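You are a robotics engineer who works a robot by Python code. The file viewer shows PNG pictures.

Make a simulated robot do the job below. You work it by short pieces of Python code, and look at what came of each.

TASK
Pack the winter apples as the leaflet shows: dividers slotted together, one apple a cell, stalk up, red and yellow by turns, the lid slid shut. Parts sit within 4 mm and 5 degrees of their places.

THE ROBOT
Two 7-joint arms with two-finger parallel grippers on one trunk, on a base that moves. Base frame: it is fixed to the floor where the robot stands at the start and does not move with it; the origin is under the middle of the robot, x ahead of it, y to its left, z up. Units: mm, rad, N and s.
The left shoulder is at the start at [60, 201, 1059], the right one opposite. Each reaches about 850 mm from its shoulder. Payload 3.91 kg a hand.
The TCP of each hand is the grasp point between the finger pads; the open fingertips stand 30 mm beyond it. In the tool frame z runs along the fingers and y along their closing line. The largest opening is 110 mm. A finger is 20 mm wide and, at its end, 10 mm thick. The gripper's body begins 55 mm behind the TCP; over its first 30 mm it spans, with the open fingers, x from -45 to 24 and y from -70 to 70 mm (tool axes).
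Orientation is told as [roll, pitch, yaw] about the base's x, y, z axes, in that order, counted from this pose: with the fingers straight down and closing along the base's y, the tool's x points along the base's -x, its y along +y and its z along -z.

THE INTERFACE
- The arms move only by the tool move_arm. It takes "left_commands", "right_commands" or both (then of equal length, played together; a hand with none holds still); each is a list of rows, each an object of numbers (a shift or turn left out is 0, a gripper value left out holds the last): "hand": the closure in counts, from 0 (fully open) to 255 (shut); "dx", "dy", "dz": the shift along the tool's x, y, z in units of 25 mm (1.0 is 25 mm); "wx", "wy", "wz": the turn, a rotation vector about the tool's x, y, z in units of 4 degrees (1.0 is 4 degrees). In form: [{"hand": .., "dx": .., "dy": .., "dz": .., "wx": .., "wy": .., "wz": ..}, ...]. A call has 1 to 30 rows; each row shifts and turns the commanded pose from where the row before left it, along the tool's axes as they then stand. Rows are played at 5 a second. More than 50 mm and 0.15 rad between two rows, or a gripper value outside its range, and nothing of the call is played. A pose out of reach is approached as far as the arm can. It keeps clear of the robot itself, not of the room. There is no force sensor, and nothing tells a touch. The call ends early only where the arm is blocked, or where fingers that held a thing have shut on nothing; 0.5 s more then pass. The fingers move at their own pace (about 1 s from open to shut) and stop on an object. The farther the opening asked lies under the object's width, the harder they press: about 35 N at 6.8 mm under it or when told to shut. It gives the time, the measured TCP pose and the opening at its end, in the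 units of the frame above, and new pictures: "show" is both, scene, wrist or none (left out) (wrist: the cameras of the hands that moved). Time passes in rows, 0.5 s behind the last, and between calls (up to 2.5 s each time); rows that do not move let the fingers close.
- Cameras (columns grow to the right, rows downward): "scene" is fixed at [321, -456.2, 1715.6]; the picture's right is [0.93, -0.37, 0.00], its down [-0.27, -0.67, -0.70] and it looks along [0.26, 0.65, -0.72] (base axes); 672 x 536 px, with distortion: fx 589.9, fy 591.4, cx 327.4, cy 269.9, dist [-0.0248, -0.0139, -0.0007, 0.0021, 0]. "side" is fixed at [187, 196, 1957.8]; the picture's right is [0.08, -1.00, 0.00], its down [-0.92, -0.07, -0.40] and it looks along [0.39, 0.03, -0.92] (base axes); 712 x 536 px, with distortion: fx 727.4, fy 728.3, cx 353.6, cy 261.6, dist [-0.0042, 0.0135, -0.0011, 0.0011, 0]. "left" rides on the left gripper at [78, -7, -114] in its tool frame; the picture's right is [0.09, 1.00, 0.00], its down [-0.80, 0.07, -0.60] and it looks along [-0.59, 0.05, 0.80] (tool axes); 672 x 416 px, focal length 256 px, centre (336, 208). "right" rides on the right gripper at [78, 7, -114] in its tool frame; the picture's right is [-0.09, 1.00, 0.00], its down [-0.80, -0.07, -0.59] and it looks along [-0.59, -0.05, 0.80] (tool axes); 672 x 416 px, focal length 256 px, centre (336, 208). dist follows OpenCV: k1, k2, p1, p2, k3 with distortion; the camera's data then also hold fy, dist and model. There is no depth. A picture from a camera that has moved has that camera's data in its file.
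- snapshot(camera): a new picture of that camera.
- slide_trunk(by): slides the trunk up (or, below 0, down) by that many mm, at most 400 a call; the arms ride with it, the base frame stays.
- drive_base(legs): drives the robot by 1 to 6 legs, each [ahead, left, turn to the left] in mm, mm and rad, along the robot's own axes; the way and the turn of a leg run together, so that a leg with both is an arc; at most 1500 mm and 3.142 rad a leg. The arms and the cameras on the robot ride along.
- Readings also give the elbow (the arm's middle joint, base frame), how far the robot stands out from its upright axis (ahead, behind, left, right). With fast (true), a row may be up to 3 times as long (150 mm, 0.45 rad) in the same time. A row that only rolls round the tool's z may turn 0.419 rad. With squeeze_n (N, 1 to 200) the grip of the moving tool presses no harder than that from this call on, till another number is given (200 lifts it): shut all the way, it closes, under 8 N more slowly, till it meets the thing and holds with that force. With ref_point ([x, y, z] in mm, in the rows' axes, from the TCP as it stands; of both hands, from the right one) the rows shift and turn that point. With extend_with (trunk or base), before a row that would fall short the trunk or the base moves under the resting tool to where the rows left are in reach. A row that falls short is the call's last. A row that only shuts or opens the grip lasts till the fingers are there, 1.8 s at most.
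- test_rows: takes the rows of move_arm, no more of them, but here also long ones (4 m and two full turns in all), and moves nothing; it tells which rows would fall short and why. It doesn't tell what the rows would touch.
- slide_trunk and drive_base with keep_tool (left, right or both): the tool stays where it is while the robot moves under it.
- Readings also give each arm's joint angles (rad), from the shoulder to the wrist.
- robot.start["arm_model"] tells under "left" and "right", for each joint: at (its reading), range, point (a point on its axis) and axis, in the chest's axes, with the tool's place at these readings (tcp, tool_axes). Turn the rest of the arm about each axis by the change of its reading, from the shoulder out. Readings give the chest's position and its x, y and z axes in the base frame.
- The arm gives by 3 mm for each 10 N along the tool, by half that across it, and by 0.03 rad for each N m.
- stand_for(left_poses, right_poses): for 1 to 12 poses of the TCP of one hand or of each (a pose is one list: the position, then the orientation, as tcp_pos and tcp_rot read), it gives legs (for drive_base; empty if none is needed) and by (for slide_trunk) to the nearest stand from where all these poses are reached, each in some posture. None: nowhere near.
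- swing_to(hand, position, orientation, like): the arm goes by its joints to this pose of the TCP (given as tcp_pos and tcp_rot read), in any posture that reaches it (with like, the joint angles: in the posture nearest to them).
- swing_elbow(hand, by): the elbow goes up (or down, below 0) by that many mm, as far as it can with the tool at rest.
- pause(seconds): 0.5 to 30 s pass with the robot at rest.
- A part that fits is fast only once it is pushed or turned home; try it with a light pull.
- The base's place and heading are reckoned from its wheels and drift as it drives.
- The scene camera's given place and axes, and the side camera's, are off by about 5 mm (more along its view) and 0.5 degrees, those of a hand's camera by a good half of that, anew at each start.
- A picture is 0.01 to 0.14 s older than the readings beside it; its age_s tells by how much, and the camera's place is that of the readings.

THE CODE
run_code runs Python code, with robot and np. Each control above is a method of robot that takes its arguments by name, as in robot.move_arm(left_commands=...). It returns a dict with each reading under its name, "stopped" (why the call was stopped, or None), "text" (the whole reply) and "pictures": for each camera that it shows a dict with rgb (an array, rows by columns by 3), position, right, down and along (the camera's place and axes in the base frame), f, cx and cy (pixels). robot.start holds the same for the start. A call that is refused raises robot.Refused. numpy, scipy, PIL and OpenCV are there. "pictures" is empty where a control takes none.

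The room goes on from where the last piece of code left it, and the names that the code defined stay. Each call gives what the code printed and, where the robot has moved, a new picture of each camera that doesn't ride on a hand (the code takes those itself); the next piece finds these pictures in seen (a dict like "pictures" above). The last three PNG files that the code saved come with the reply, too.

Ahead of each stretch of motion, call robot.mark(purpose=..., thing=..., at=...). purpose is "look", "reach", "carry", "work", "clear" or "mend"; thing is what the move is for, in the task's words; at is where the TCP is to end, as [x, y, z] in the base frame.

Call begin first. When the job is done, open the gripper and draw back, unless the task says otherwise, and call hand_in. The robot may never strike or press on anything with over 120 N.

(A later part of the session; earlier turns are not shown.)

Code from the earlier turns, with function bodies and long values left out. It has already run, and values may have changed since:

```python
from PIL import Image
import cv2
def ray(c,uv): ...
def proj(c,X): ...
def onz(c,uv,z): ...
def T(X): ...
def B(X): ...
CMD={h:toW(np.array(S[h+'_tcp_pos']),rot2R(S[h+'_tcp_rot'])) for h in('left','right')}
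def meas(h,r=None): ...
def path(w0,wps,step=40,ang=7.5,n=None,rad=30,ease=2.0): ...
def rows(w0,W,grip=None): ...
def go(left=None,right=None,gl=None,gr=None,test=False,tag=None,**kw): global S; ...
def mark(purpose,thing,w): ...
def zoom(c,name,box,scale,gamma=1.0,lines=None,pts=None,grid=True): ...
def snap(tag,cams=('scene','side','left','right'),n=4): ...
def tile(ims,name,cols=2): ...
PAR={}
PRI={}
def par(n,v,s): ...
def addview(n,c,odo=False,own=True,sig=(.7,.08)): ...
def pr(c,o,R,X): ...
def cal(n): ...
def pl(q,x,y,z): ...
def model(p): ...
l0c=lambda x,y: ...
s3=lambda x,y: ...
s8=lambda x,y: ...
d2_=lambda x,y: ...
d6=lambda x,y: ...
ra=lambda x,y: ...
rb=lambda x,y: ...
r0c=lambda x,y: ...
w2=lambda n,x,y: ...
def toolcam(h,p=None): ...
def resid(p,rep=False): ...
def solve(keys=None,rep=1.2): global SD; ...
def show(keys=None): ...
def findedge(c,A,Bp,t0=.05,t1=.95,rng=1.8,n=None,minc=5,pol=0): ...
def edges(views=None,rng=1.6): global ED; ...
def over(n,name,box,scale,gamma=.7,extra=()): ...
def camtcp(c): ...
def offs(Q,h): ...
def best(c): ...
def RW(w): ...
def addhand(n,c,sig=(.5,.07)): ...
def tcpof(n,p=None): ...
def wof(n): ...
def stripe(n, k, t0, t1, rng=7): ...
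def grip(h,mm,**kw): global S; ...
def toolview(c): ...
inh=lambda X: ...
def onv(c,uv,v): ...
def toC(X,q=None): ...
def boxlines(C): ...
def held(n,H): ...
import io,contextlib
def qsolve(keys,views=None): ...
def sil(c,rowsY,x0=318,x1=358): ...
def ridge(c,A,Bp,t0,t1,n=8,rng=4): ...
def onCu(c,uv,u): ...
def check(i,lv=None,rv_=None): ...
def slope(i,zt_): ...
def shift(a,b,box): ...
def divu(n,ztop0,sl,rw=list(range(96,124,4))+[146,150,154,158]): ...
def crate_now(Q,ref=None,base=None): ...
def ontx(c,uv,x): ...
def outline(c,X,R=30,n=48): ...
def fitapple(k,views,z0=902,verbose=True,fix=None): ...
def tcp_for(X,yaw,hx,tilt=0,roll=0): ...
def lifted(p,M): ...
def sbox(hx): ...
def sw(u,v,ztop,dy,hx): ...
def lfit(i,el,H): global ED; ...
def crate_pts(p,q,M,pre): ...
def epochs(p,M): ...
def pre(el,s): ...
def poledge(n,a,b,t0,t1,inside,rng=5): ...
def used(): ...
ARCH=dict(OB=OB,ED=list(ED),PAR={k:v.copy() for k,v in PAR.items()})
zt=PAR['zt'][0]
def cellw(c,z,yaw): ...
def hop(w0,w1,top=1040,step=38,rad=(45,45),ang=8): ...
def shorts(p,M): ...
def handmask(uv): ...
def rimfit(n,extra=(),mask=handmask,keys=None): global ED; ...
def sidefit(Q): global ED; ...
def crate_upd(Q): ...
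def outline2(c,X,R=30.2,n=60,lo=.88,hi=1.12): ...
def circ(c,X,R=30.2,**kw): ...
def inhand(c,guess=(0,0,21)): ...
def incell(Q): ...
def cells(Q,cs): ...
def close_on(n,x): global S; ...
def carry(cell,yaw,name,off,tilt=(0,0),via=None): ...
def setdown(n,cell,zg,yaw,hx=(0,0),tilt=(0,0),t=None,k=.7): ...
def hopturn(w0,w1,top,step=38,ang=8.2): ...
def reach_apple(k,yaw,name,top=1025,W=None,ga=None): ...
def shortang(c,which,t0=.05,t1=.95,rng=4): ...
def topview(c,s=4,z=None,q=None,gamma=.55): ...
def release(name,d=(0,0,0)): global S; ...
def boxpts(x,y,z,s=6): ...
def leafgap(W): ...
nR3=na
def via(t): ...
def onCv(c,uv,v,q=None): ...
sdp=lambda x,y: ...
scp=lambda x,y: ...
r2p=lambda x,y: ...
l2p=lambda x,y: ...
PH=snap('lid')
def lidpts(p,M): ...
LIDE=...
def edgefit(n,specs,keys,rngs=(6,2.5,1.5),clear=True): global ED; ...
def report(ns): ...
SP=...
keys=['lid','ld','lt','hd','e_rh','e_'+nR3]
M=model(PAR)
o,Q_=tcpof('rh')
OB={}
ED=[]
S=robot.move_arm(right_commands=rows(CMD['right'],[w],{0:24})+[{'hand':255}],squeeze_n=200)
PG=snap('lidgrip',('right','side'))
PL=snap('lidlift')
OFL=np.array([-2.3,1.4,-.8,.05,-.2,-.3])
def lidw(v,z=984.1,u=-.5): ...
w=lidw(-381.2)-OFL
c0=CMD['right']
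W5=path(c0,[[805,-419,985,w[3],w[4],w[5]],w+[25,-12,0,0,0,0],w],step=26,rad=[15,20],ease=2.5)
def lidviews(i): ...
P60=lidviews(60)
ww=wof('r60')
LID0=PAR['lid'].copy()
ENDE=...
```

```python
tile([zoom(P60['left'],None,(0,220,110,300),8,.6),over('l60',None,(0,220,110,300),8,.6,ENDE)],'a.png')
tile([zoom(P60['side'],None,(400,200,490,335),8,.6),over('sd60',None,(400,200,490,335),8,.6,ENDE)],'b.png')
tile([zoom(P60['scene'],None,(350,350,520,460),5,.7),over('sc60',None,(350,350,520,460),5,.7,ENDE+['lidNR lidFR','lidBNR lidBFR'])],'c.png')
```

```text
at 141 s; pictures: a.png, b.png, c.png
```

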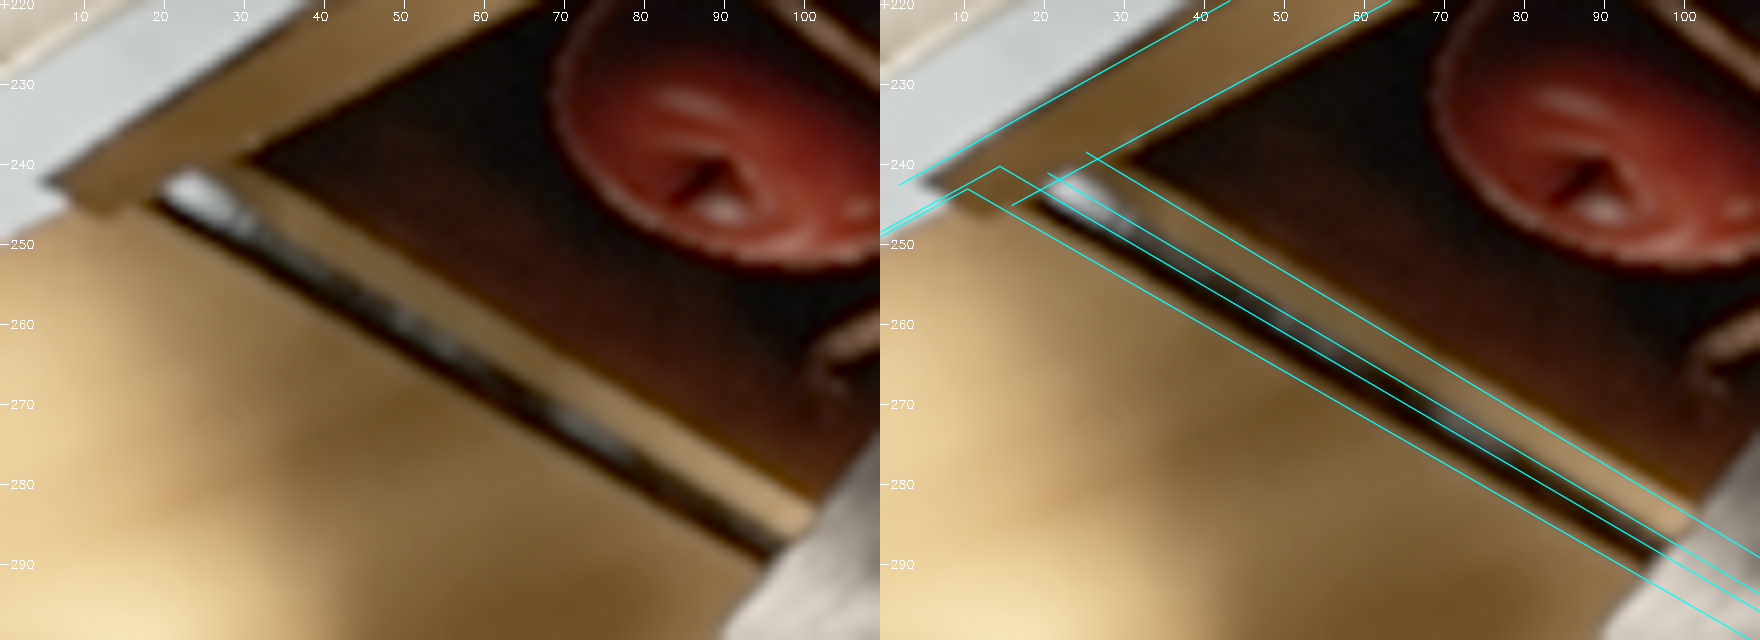

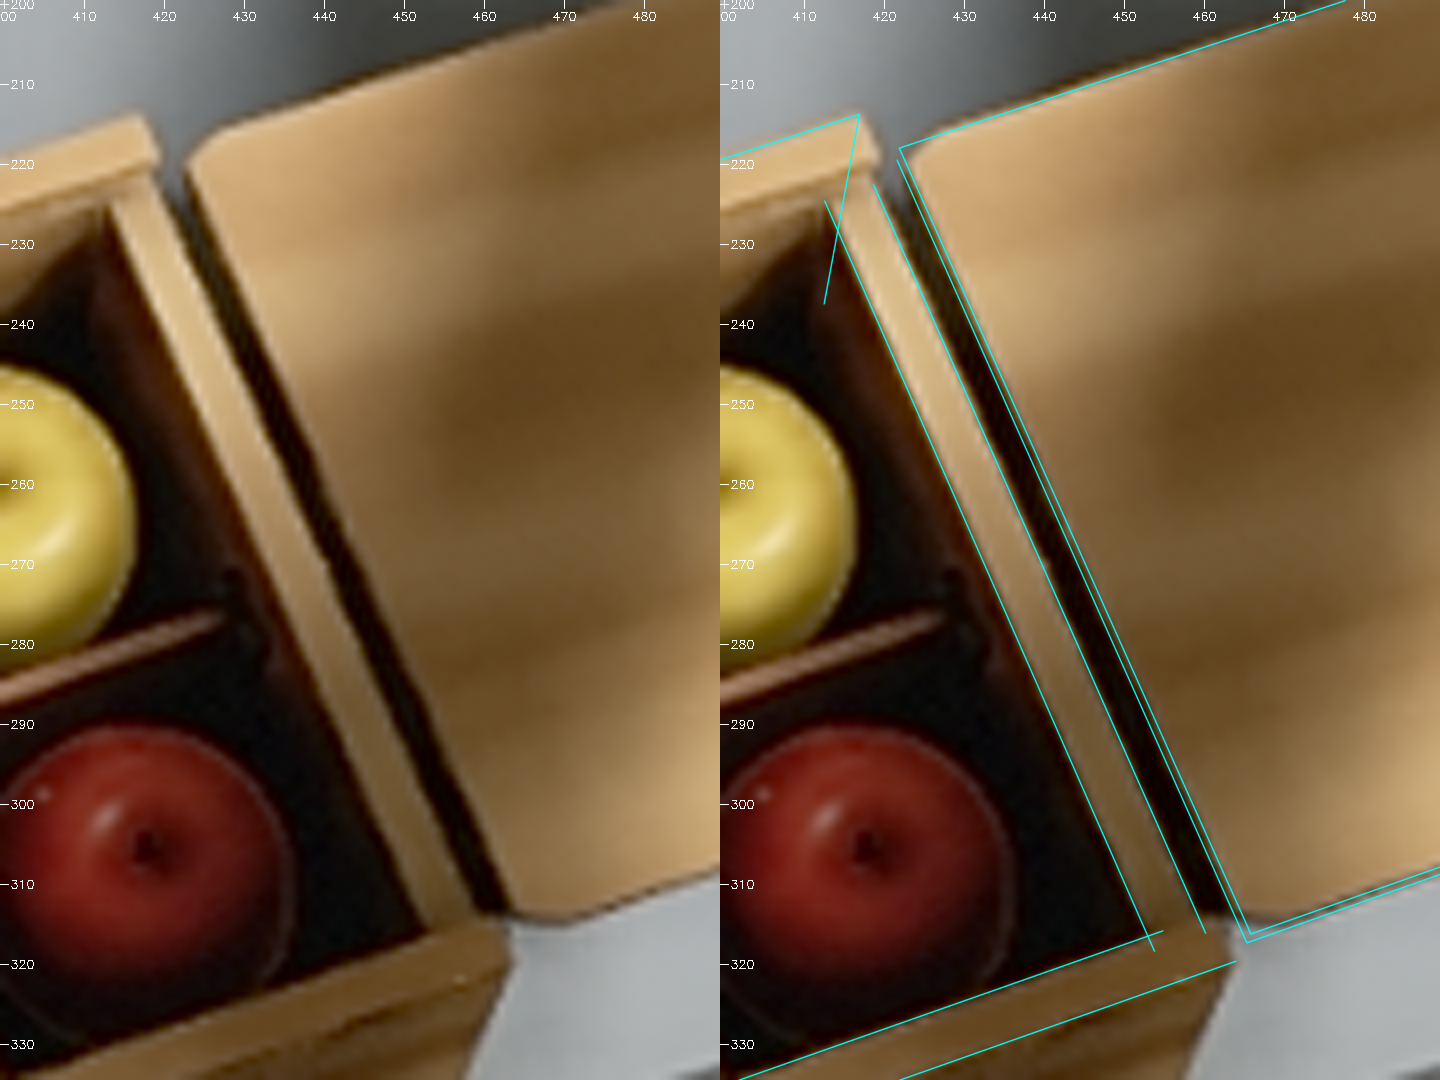

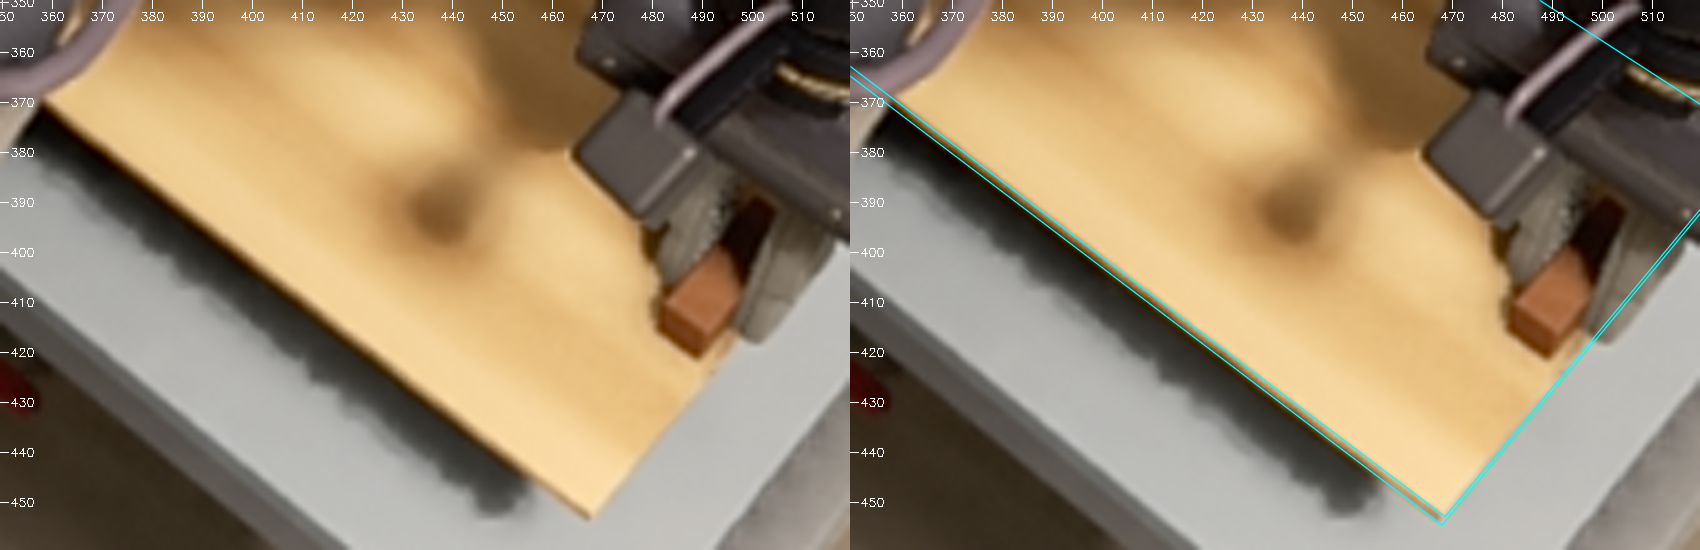

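```python
def collect(n,specs,g):
    M=model(PAR);c=cal(n);out=[]
    for a,b,t0,t1,ins in specs:
        A,Bp=M[a],M[b];m=A+(t0+t1)/2*(Bp-A);r_,nn=findedge(c,A,Bp,t0,t1,rng=g)
        if ins is not None: r_,nn=findedge(c,A,Bp,t0,t1,rng=g,pol=np.sign((proj(c,B(m+ins))[0]-proj(c,B(m))[0])@nn))
        if len(r_)<3: continue
        k=np.polyfit(r_[:,0],r_[:,4],1);er=np.abs(np.polyval(k,r_[:,0])-r_[:,4]);r_=r_[er<=max(.3,2*np.median(er))]
        out.append((n,a,b,r_[:,0],r_[:,1:3],nn,np.sqrt(min(1,3/len(r_)))/.12))
    return out
def lidfit(i):
    global ED
    l,sd_,sc_='l%s'%i,'sd%s'%i,'sc%s'%i
    PRI['e_'+l]=(np.zeros(6),np.array([2,2,2,.3,.3,.3]))
    CL=[('ycEiN','ycEiF',.08,.55,[0,-2,0]),('ycINR','ycINL',.05,.95,[-2,0,0]),('ycINL','ycIFL',.03,.8,[0,2,0]),('ycTNL','ycTFL',.05,.8,[0,-2,0]),('ycBNR','ycBNL',.1,.9,None)]
    for g in(4,1.5):
        ED=collect(l,CL,g)
        with contextlib.redirect_stdout(io.StringIO()): solve(['e_'+l],rep=9)
    PRI['lid']=(PAR['lid'].copy(),np.array([5,5,1,5.]));PRI['lt']=(np.zeros(2),np.array([.6,.6]));PRI['crate']=(PAR['crate'].copy(),np.array([.5,.5,.1]));c0=PAR['crate'].copy()
    for g in(2,1.3):
        ED=collect(l,CL+[('lidNL','lidFL',.1,.58,[0,-2,0])],g)
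        ED+=collect(sd_,[('ycEiN','ycEiF',.08,.92,[0,-2,0]),('ycTFR','ycTFL',.03,.22,None),('ycINR','ycINL',.03,.95,[-2,0,0]),('lidNL','lidFL',.08,.92,[0,-2,0]),('lidFR','lidFL',.15,.95,None),('lidNR','lidNL',.05,.93,[2,0,0]),('lidNR','lidFR',.03,.25,None)],g)
        ED+=collect(sc_,[('lidNR','lidNL',.03,.72,[2,0,0])],g)
        with contextlib.redirect_stdout(io.StringIO()): solve(['e_'+l,'lid','lt','crate'],rep=9)
    report([l,sd_,sc_]);show(['e_'+l,'lid','lt','crate']);M=model(PAR)
    for k in('lidNL','lidFL','lidNR','lidFR'): print(k,toC(M[k])-[0,0,zt+PAR['cd'][5]])
    PAR['crate']=c0
lidfit(60)
# the lid's thickness from the earlier close picture
c=cal('r49');q=LID0
for a,b in[((20,192.6),(20,186.8)),((70,215),(70,210)),((110,232.5),(110,228))]:
    A=toC(T(onz(c,a,888)),q);o,d=ray(c,b);oo=toC(T(o),q);dd=toC(T(o+d),q)-oo;print('thick',A[2]-(oo+dd*(A[0]-oo[0])/dd[0])[2])
```

```text
('l60', 'ycEiN', 'ycEiF') 13 0.05 0.13
   ('l60', 'ycINR', 'ycINL') 28 -0.09 0.09
   ('l60', 'ycINL', 'ycIFL') 20 -0.19 0.13
   ('l60', 'ycTNL', 'ycTFL') 21 0.16 0.13
   ('l60', 'ycBNR', 'ycBNL') 24 0.12 0.29
   ('l60', 'lidNL', 'lidFL') 14 -0.03 0.09
   ('sd60', 'ycEiN', 'ycEiF') 17 -0.03 0.06
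   ('sd60', 'ycTFR', 'ycTFL') 6 -0.05 0.09
   ('sd60', 'ycINR', 'ycINL') 30 0.04 0.08
   ('sd60', 'lidNL', 'lidFL') 16 0.06 0.1
   ('sd60', 'lidFR', 'lidFL') 25 0.04 0.06
   ('sd60', 'lidNR', 'lidNL') 29 -0.16 0.09
   ('sd60', 'lidNR', 'lidFR') 4 -0.05 0.04
   ('sc60', 'lidNR', 'lidNL') 20 0.13 0.1
e_l60 [-1.8  -0.72 -2.65 -0.34 -0.22  0.02] +- [0.59 0.47 1.55 0.14 0.06 0.07]
lid [ 610.68 -291.65    0.63   78.27] +- [0.11 0.12 0.07 0.23]
lt [0.02 0.19] +- [0.1  0.07]
crate [606.97 -25.91   0.79] +- [0.08 0.1  0.05]
lidNL [ -84.08 -138.19    4.51]
lidFL [  84.9  -138.65    4.57]
lidNR [ -84.77 -392.89    3.66]
lidFR [  84.21 -393.35    3.73]
thick 4.293417728162126
thick 3.9364554434473575
thick 3.7325443444923394
at 141 s; pictures: none, as the robot has not moved
```

```python
mark('work','the lid',pl(PAR['crate'],-.5,-120.2,984))
c0=CMD['right'].copy();w=c0+[0,3.6,1.4,.08,0,-.08]
go(right=[c0+(w-c0)*.6,w],tag='lid2')
P61=lidviews(61);ww=wof('r61');print(ww,toC(ww[:3]))
PAR['lid']+=[0,3.8,0,1.2];lidfit(61)
tile([zoom(P61['left'],None,(0,220,110,300),7,.6),zoom(P61['right'],None,(600,205,672,275),8,.6)],'a.png')
```

```text
right 2 rows cmd [ 614.71 -404.52  986.3     0.91    0.2     0.22] meas [ 613.56 -405.37  984.2     0.88   -0.12    0.28] open 15.4 q [-0.318, 0.312, -0.733, 1.833, -0.14, 0.951, -0.298] elbow [ 369.39 -337.01 1373.2 ]
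stopped: None | chest [212.2, 31.8, 1058.1] | t 141.8
61 right read [-1.16 -0.85 -2.1  -0.02 -0.32  0.06] cam [-0.99 -0.41 -1.03  0.08 -0.27  0.17] fk [-2.49 -0.51 -2.21 -0.01 -0.38  0.13]
[ 613.59 -403.56  983.28    0.89   -0.12    0.29] [   1.06 -378.02  983.28]
   ('l61', 'ycEiN', 'ycEiF') 13 0.04 0.12
   ('l61', 'ycINR', 'ycINL') 28 -0.09 0.08
   ('l61', 'ycINL', 'ycIFL') 18 -0.16 0.13
   ('l61', 'ycTNL', 'ycTFL') 21 0.14 0.13
   ('l61', 'ycBNR', 'ycBNL') 24 0.12 0.32
   ('l61', 'lidNL', 'lidFL') 14 -0.03 0.1
   ('sd61', 'ycEiN', 'ycEiF') 17 -0.03 0.07
   ('sd61', 'ycTFR', 'ycTFL') 6 -0.06 0.07
   ('sd61', 'ycINR', 'ycINL') 30 0.05 0.09
   ('sd61', 'lidNL', 'lidFL') 18 0.06 0.09
   ('sd61', 'lidFR', 'lidFL') 25 0.04 0.06
   ('sd61', 'lidNR', 'lidNL') 29 -0.14 0.1
   ('sd61', 'lidNR', 'lidFR') 4 -0.07 0.15
   ('sc61', 'lidNR', 'lidNL') 19 0.11 0.1
e_l61 [-1.73 -0.81 -2.52 -0.33 -0.23  0.04] +- [0.59 0.47 1.55 0.14 0.06 0.07]
lid [ 611.51 -287.9     0.69   79.52] +- [0.11 0.12 0.07 0.24]
lt [-0.02  0.18] +- [0.1  0.08]
crate [606.97 -25.91   0.8 ] +- [0.08 0.1  0.05]
lidNL [ -83.36 -134.5     5.8 ]
lidFL [  85.62 -134.85    5.73]
lidNR [ -83.88 -389.2     5.01]
lidFR [  85.1  -389.55    4.94]
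at 142 s; pictures: scene, side, a.png
```

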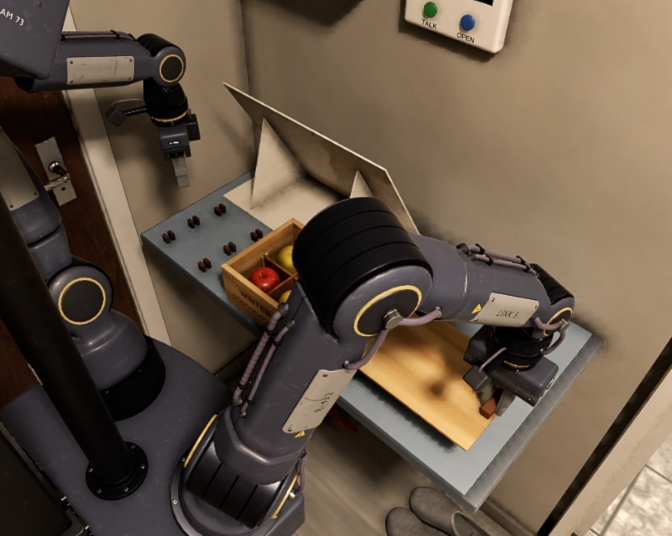

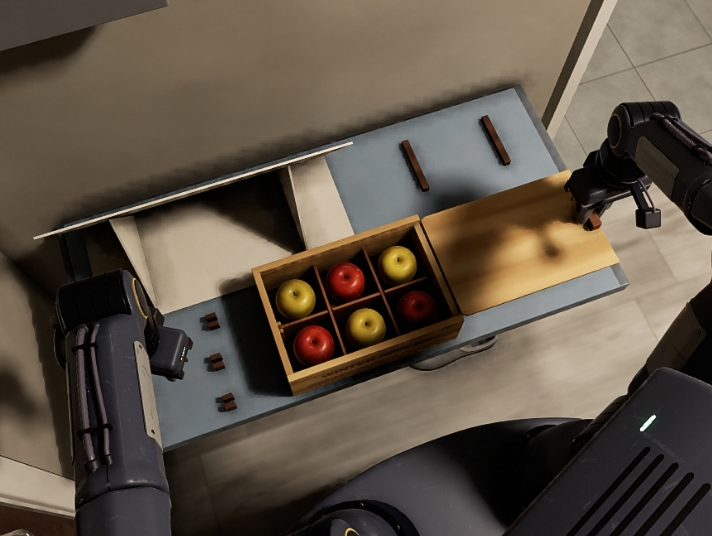

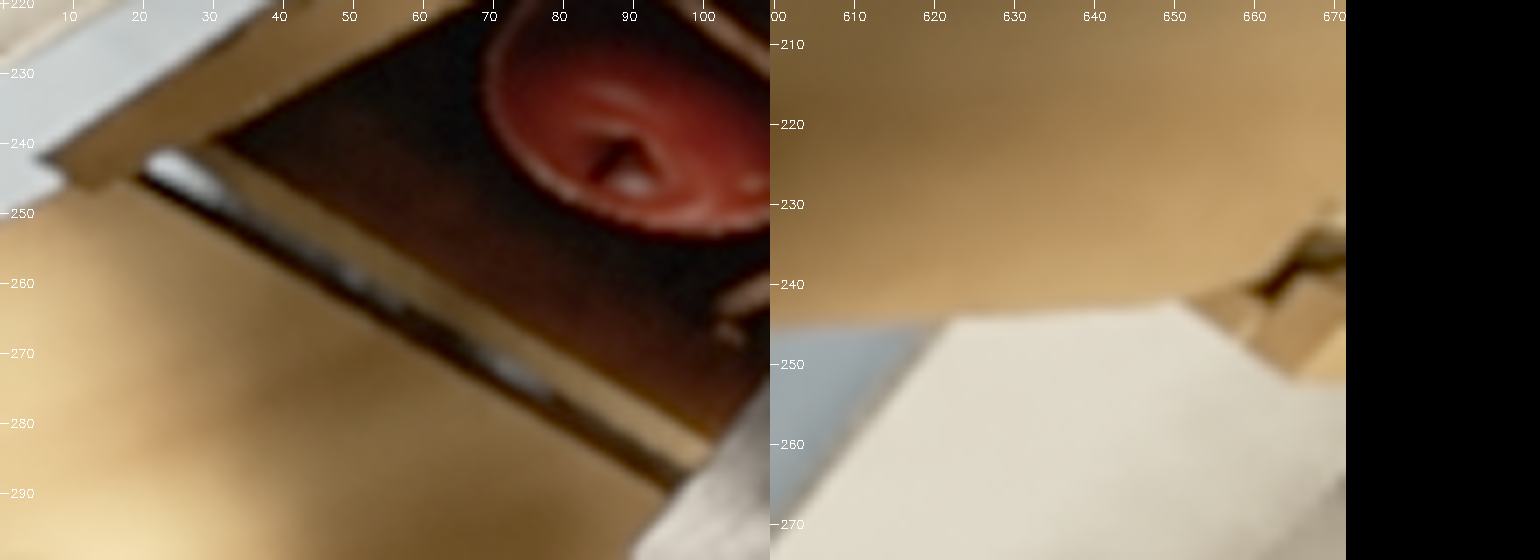

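```python
ev=np.r_[pl([0,0,PAR['crate'][2]],0,1,0),0,0,0];c0=CMD['right']+[-.6,0,0,.03,0,0]
go(right=[c0+ev*d for d in(1.2,3,5.5,8.5)],tag='lid3')
P62=lidviews(62);cr=PAR['crate'].copy();print('crate moved',shift(P61['side'],P62['side'],(285,375,305,398)),shift(P61['side'],P62['side'],(243,258,275,290)))
PAR['lid']+=[-.6,8.5,0,0]
tile([zoom(P62['left'],None,(0,220,110,300),7,.6),zoom(P62['right'],None,(600,205,672,275),8,.6),zoom(P62['side'],None,(400,200,490,335),4,.6)],'a.png')
```

```text
right 4 rows cmd [ 613.99 -396.02  986.3     0.94    0.2     0.22] meas [ 611.73 -396.23  985.9     0.94    0.17    0.23] open 15.4 q [-0.344, 0.302, -0.731, 1.852, -0.152, 0.942, -0.267] elbow [ 366.79 -333.76 1373.1 ]
stopped: None | chest [212.2, 31.9, 1058.1] | t 142.8
62 right read [-2.26 -0.21 -0.4   0.   -0.03  0.01] cam [-0.86 -0.72 -0.33 -0.05  0.02  0.12] fk [-2.57 -0.05 -1.36  0.03 -0.01  0.06]
crate moved [0.02 0.02] [0.01 0.  ]
at 143 s; pictures: scene, side, a.png
```

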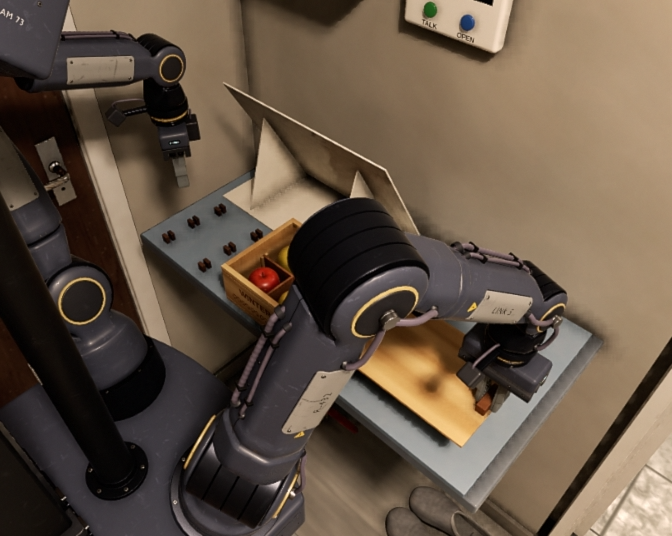

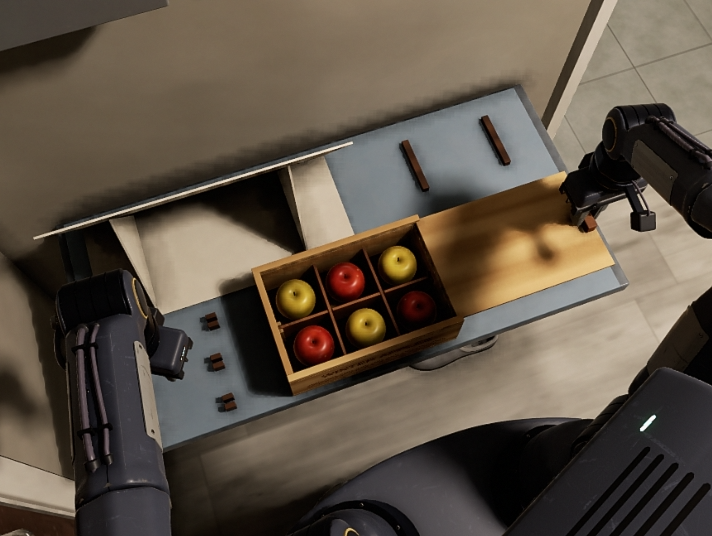

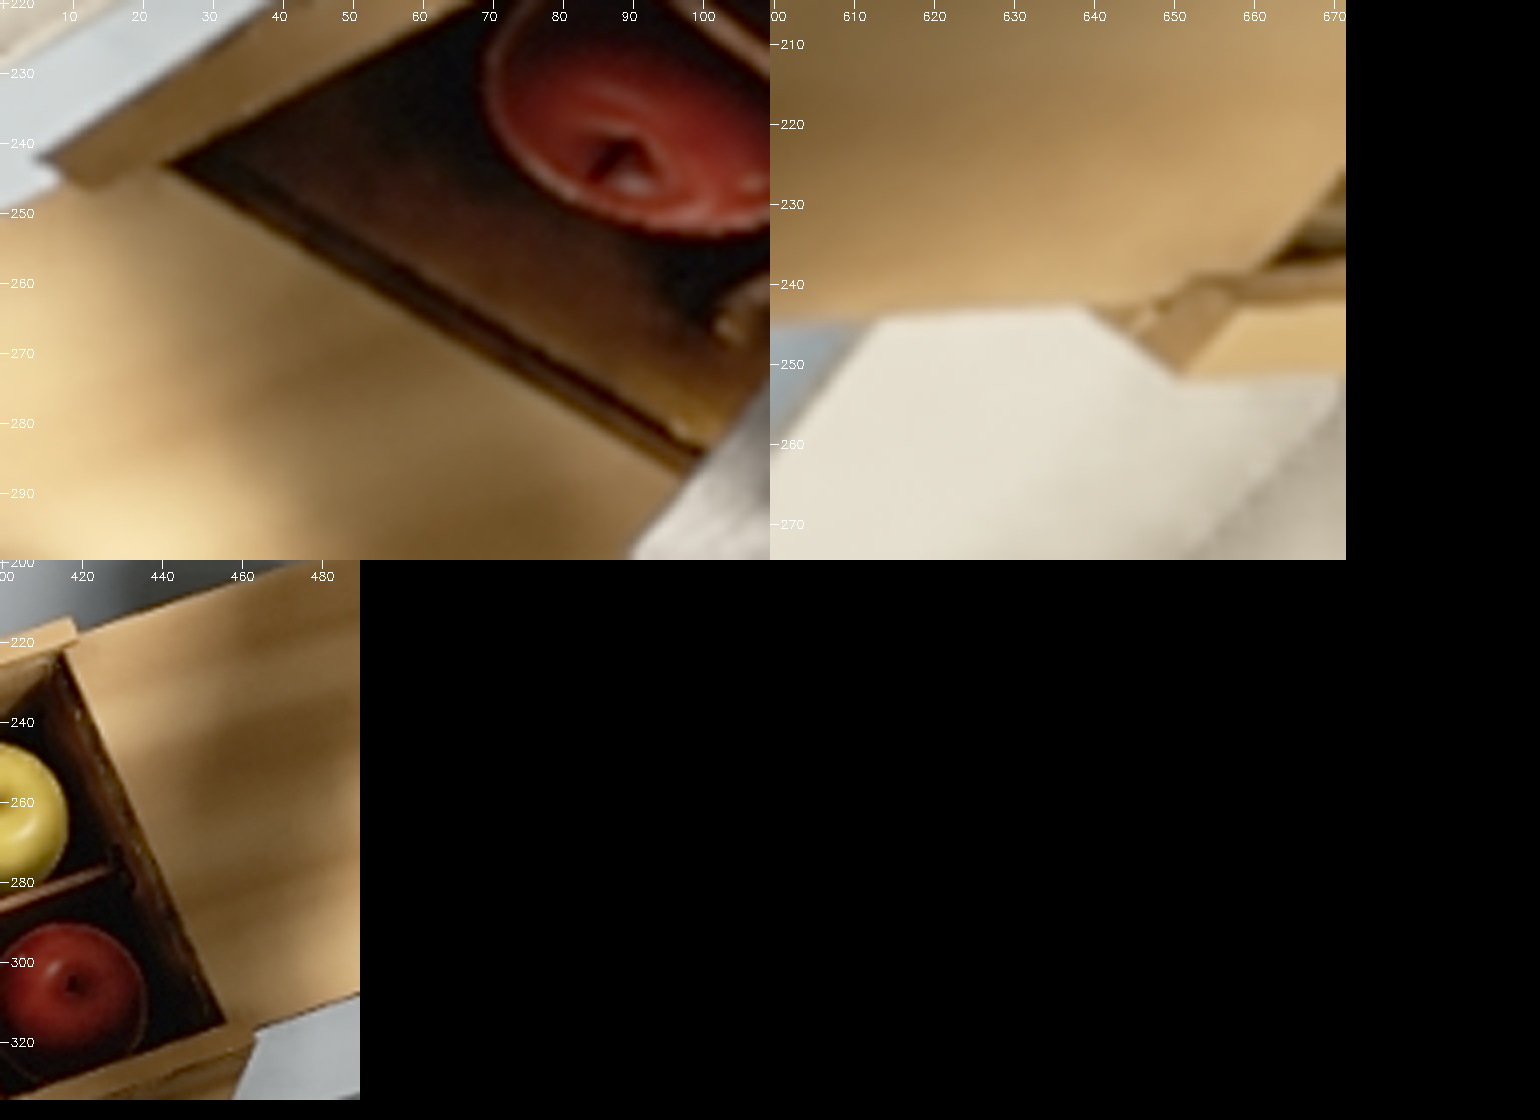

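```python
def dragged():
    Q=snap('d',('side',),n=2);s=shift(P61['side'],Q['side'],(285,375,305,398));s2=shift(P61['side'],Q['side'],(243,258,275,290));print('crate px',s,s2)
    return s is None or s2 is None or max(np.abs(s).max(),np.abs(s2).max())>1.5
PAR['crate']=np.array([607.0,-25.75,.82]);ev=np.r_[pl([0,0,PAR['crate'][2]],0,1,0),0,0,0]
cs=CMD['right']+[-.4,0,-.4,-.07,-.05,-.1];done=0
for tot in(50,145,241):
    go(right=path(CMD['right'],[cs+ev*tot],step=15,ease=1.5),tag='slide');done=tot
    if S['stopped'] or dragged(): break
P63=lidviews(63);ww=wof('r63');print(done,toC(ww[:3]))
zoom(P63['right'],'a.png',(0,0,672,300),2,.6)
zoom(P63['side'],'b.png',(235,200,480,405),5,.7);
```

```text
right 5 rows cmd [ 612.87 -346.02  985.9     0.87    0.15    0.12] meas [ 609.74 -345.82  984.9     0.82    0.05    0.4 ] open 15.4 q [-0.49, 0.312, -0.747, 1.913, -0.155, 0.922, -0.129] elbow [ 363.19 -320.98 1377.  ]
stopped: None | chest [212.2, 31.9, 1058.1] | t 144.2
crate px [-0.05  0.06] [-0.   -0.01]
right 8 rows cmd [ 611.52 -251.03  985.9     0.87    0.15    0.12] meas [ 607.91 -252.43  985.4     0.88    0.11    0.12] open 15.4 q [-0.688, 0.367, -0.675, 1.96, -0.155, 0.908, 0.147] elbow [ 364.73 -292.31 1379.4 ]
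stopped: None | chest [212.2, 32.2, 1058.1] | t 146.2
crate px [-0.24  0.07] [-0.   -0.02]
right 8 rows cmd [ 610.14 -155.04  985.9     0.87    0.15    0.12] meas [ 608.87 -154.05  985.2     0.94   -0.      0.11] open 15.4 q [-0.836, 0.489, -0.581, 1.908, -0.091, 0.92, 0.36] elbow [ 375.13 -245.8  1381.7 ]
stopped: None | chest [212.5, 32.5, 1059.5] | t 148.5
crate px [-0.42 -0.01] [0.78 4.42]
63 right read [-1.27  0.99 -0.7   0.07 -0.15 -0.01] cam [-1.79 -0.09 -0.13  0.05 -0.02  0.02] fk [-2.25 -0.68  1.11  0.03 -0.05 -0.02]
241 [  -0.04 -127.68  984.75]
at 149 s; pictures: scene, side, a.png, b.png
```

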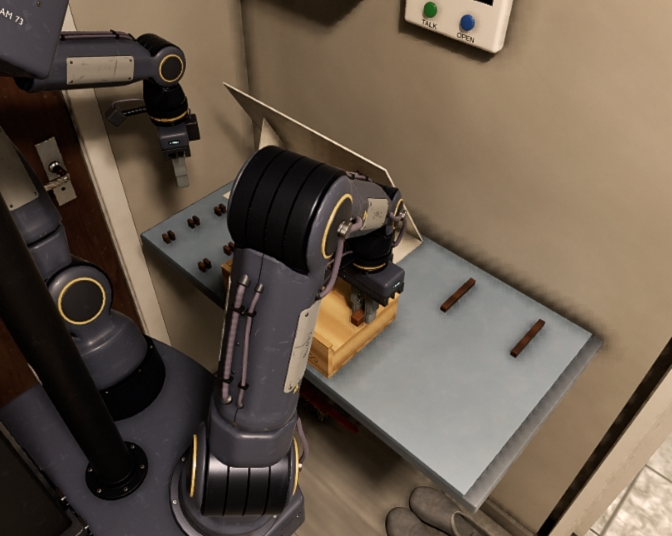

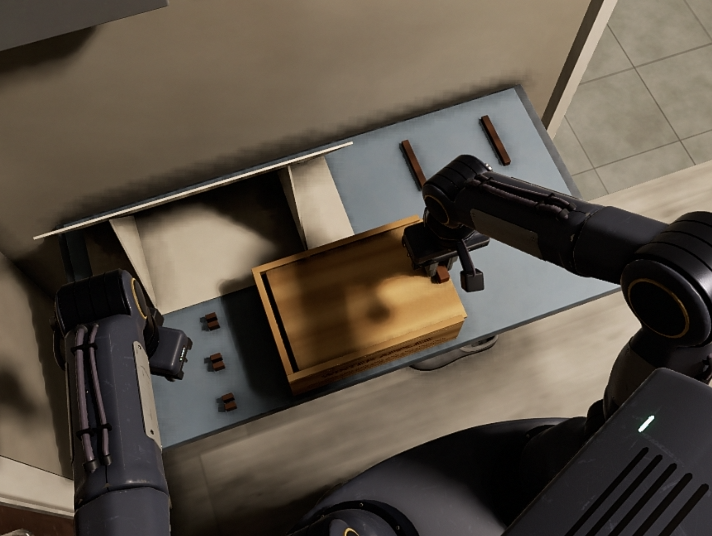

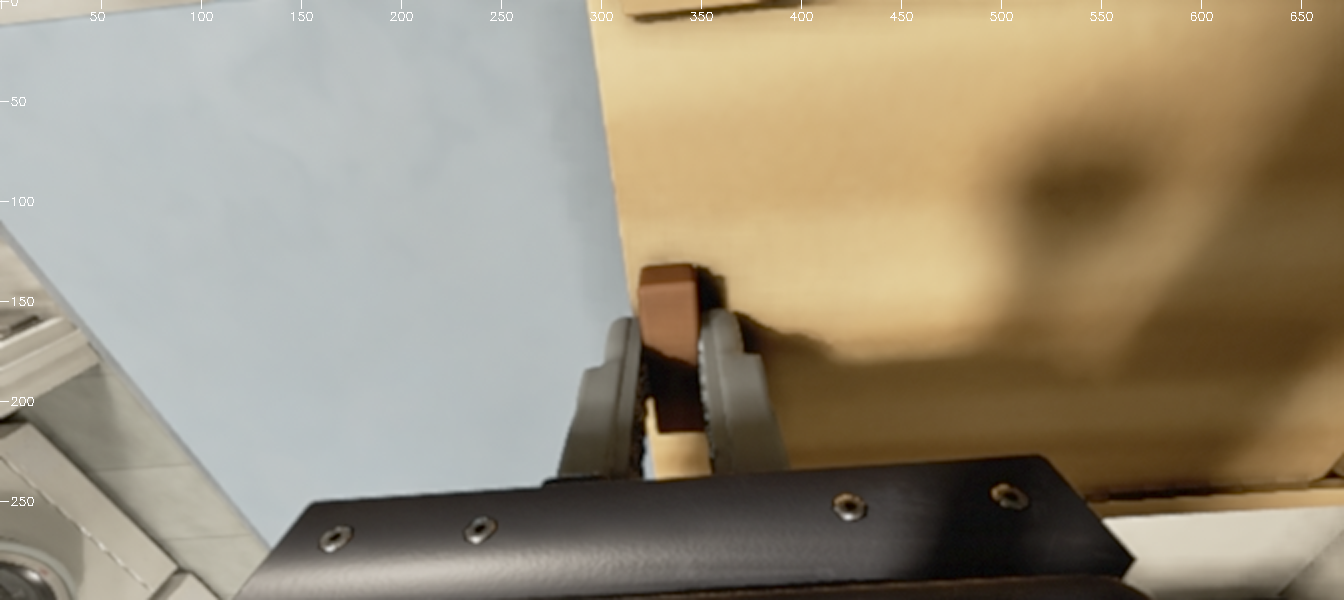

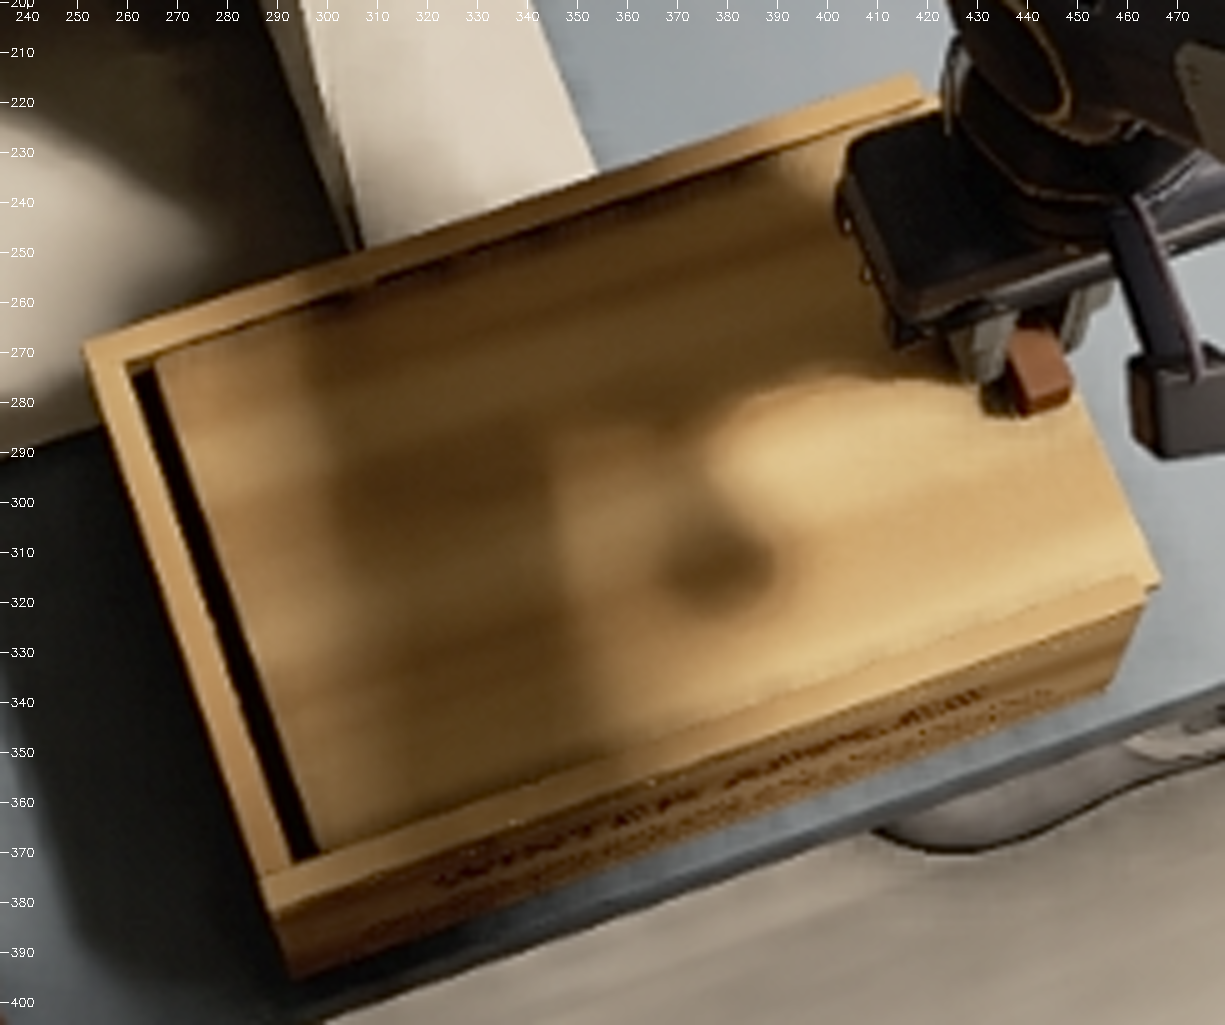

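```python
print(CMD, ev)
Q=snap('x0')
zoom(Q['side'],'b.png',(235,200,480,405),5,.7)
```

```text
{'left': array([ 560.,  255., 1075.,  -30.,    0.,    0.]), 'right': array([ 610.14, -155.04,  985.9 ,    0.87,    0.15,    0.12])} [-0.01  1.    0.    0.    0.    0.  ]
at 149 s; pictures: b.png
```

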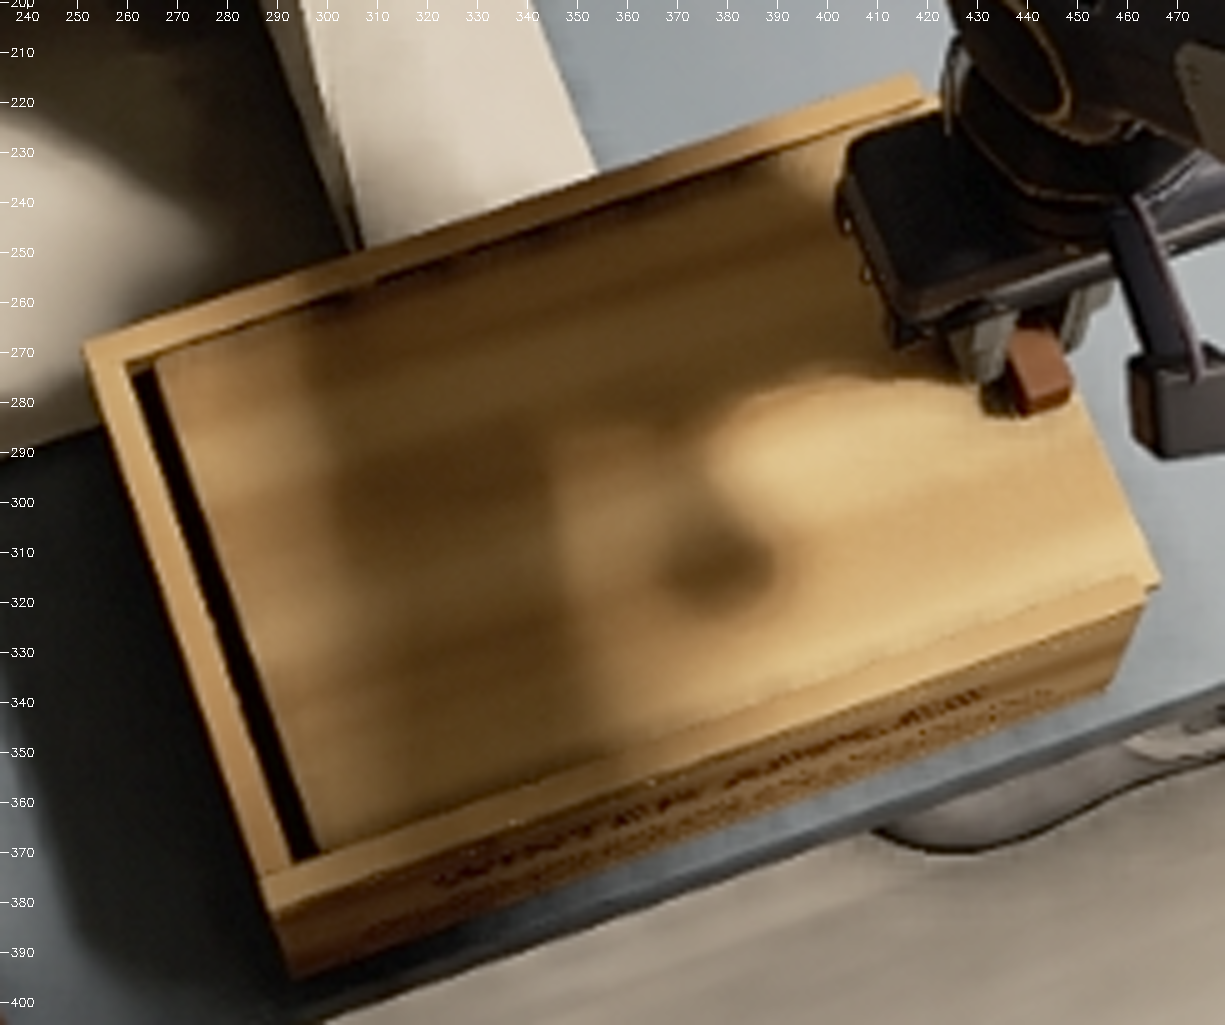

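```python
Q0=Q
c0=CMD['right'].copy()
mark('work','the lid',c0+ev*9.5)
go(right=[c0+ev*d for d in (2.5,5.5,8,9.5)],tag='lid home')
Q=snap('x1')
zoom(Q['side'],'b.png',(235,200,480,405),5,.7)
zoom(Q['right'],'r.png',(0,0,672,416),2,.7)
print(shift(Q0['side'],Q['side'],(285,378,305,398)), shift(Q0['side'],Q['side'],(330,352,420,380)))
```

```text
right 4 rows cmd [ 610.01 -145.54  985.9     0.87    0.15    0.12] meas [ 608.53 -146.23  984.6     0.77    0.11    0.06] open 15.4 q [-0.848, 0.501, -0.572, 1.899, -0.084, 0.922, 0.379] elbow [ 377.56 -246.01 1380.4 ]
stopped: None | chest [212.6, 32.4, 1059.5] | t 149.5
[0.02 0.06] [-0.07  0.05]
at 150 s; pictures: scene, side, b.png, r.png
```

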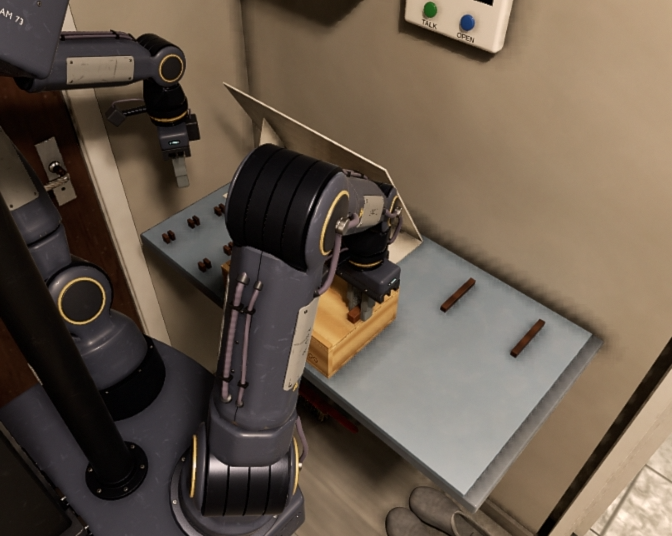

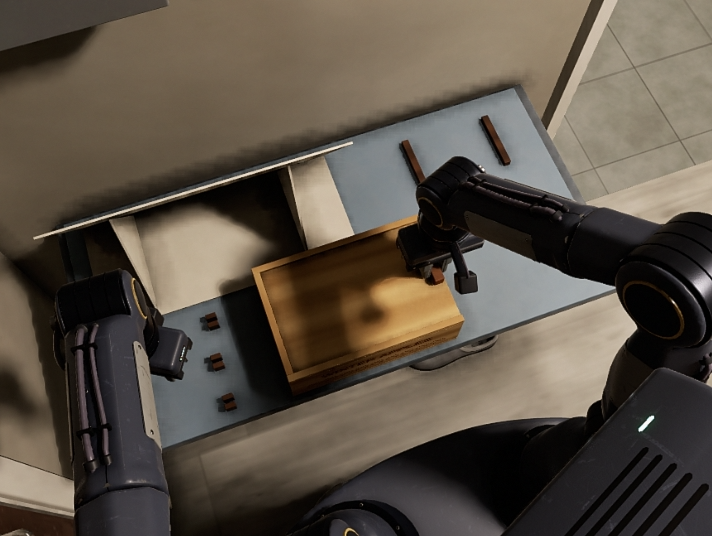

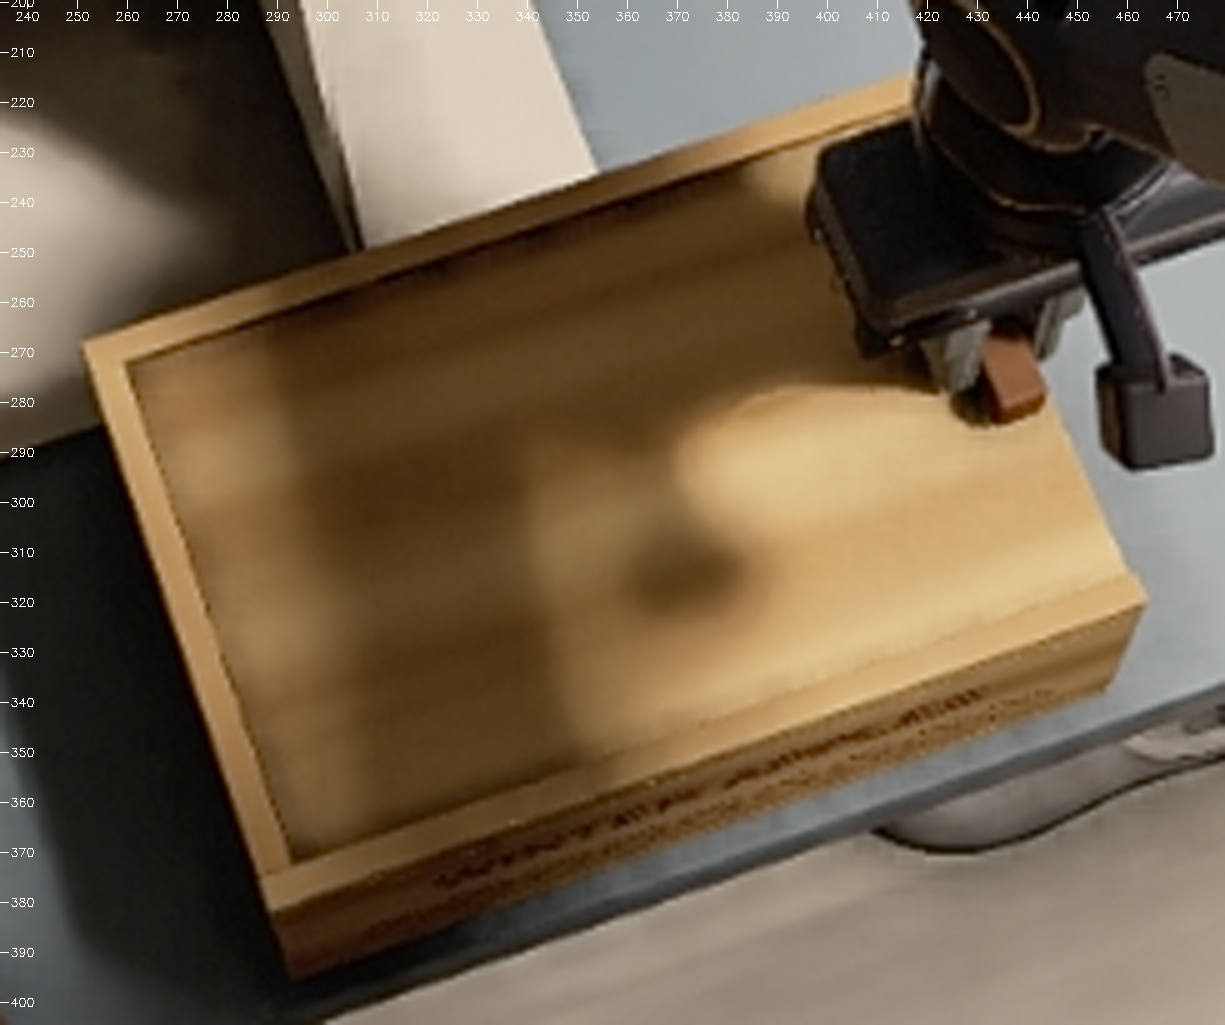

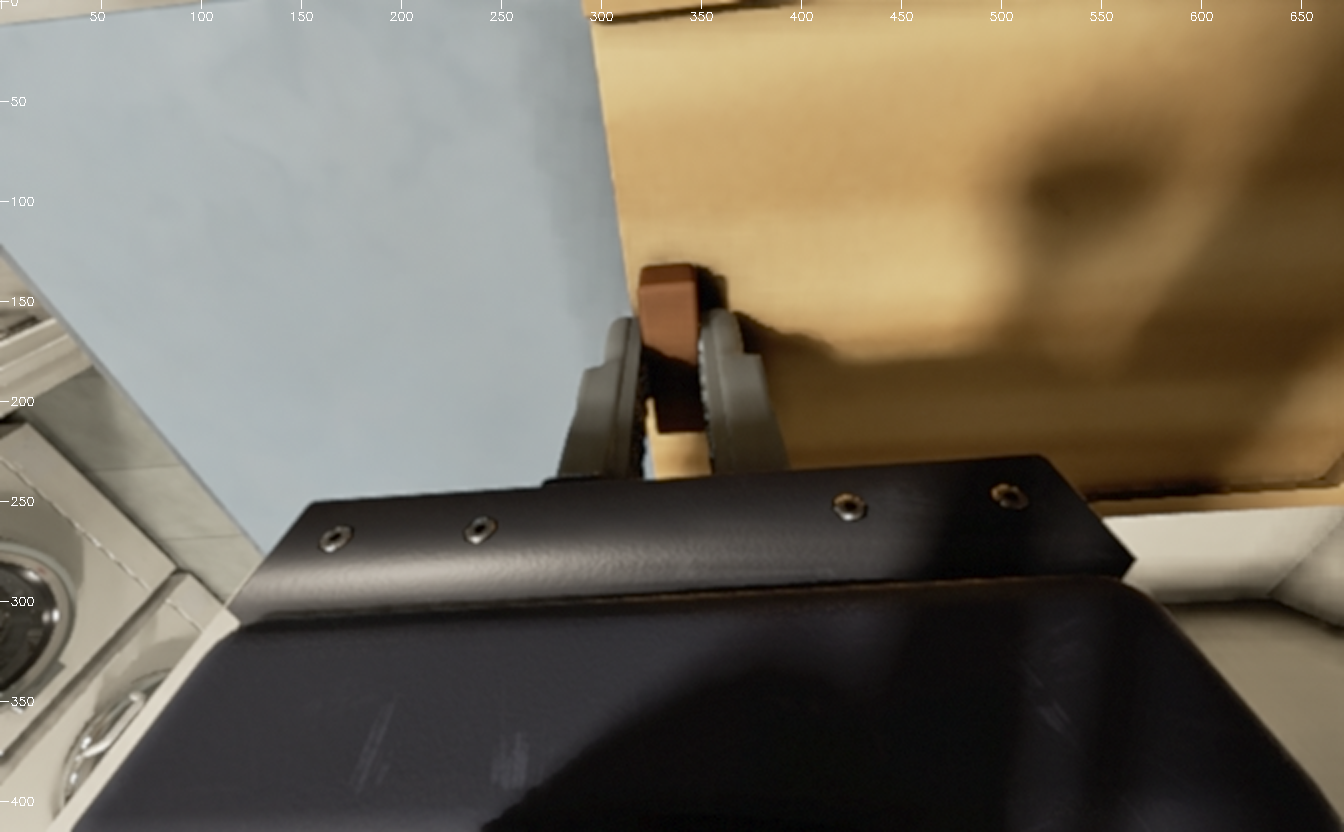

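```python
print(meas('right',Q0['side']['S']),meas('right'))
print('handle shift px',shift(Q0['side'],Q['side'],(428,262,452,288)))
a=zoom(Q['side'],None,(250,260,290,300),14,.7)
b=zoom(Q['side'],None,(440,300,480,340),14,.7)
c=zoom(Q['right'],None,(275,0,335,60),9.3333,.7)
d=zoom(Q['scene'],None,(305,325,365,385),9.3333,.7)
c=cv2.resize(c,(560,560));d=cv2.resize(d,(560,560))
Image.fromarray(np.vstack([np.hstack([a,b]),np.hstack([c,d])])).save('b.png')
zoom(Q['scene'],'s.png',(300,270,420,390),9,.7)
```

```text
[ 608.87 -154.05  985.2     0.94   -0.      0.11] [ 608.53 -146.23  984.6     0.77    0.11    0.06]
handle shift px [-5.38  1.65]
at 150 s; pictures: b.png, s.png
```

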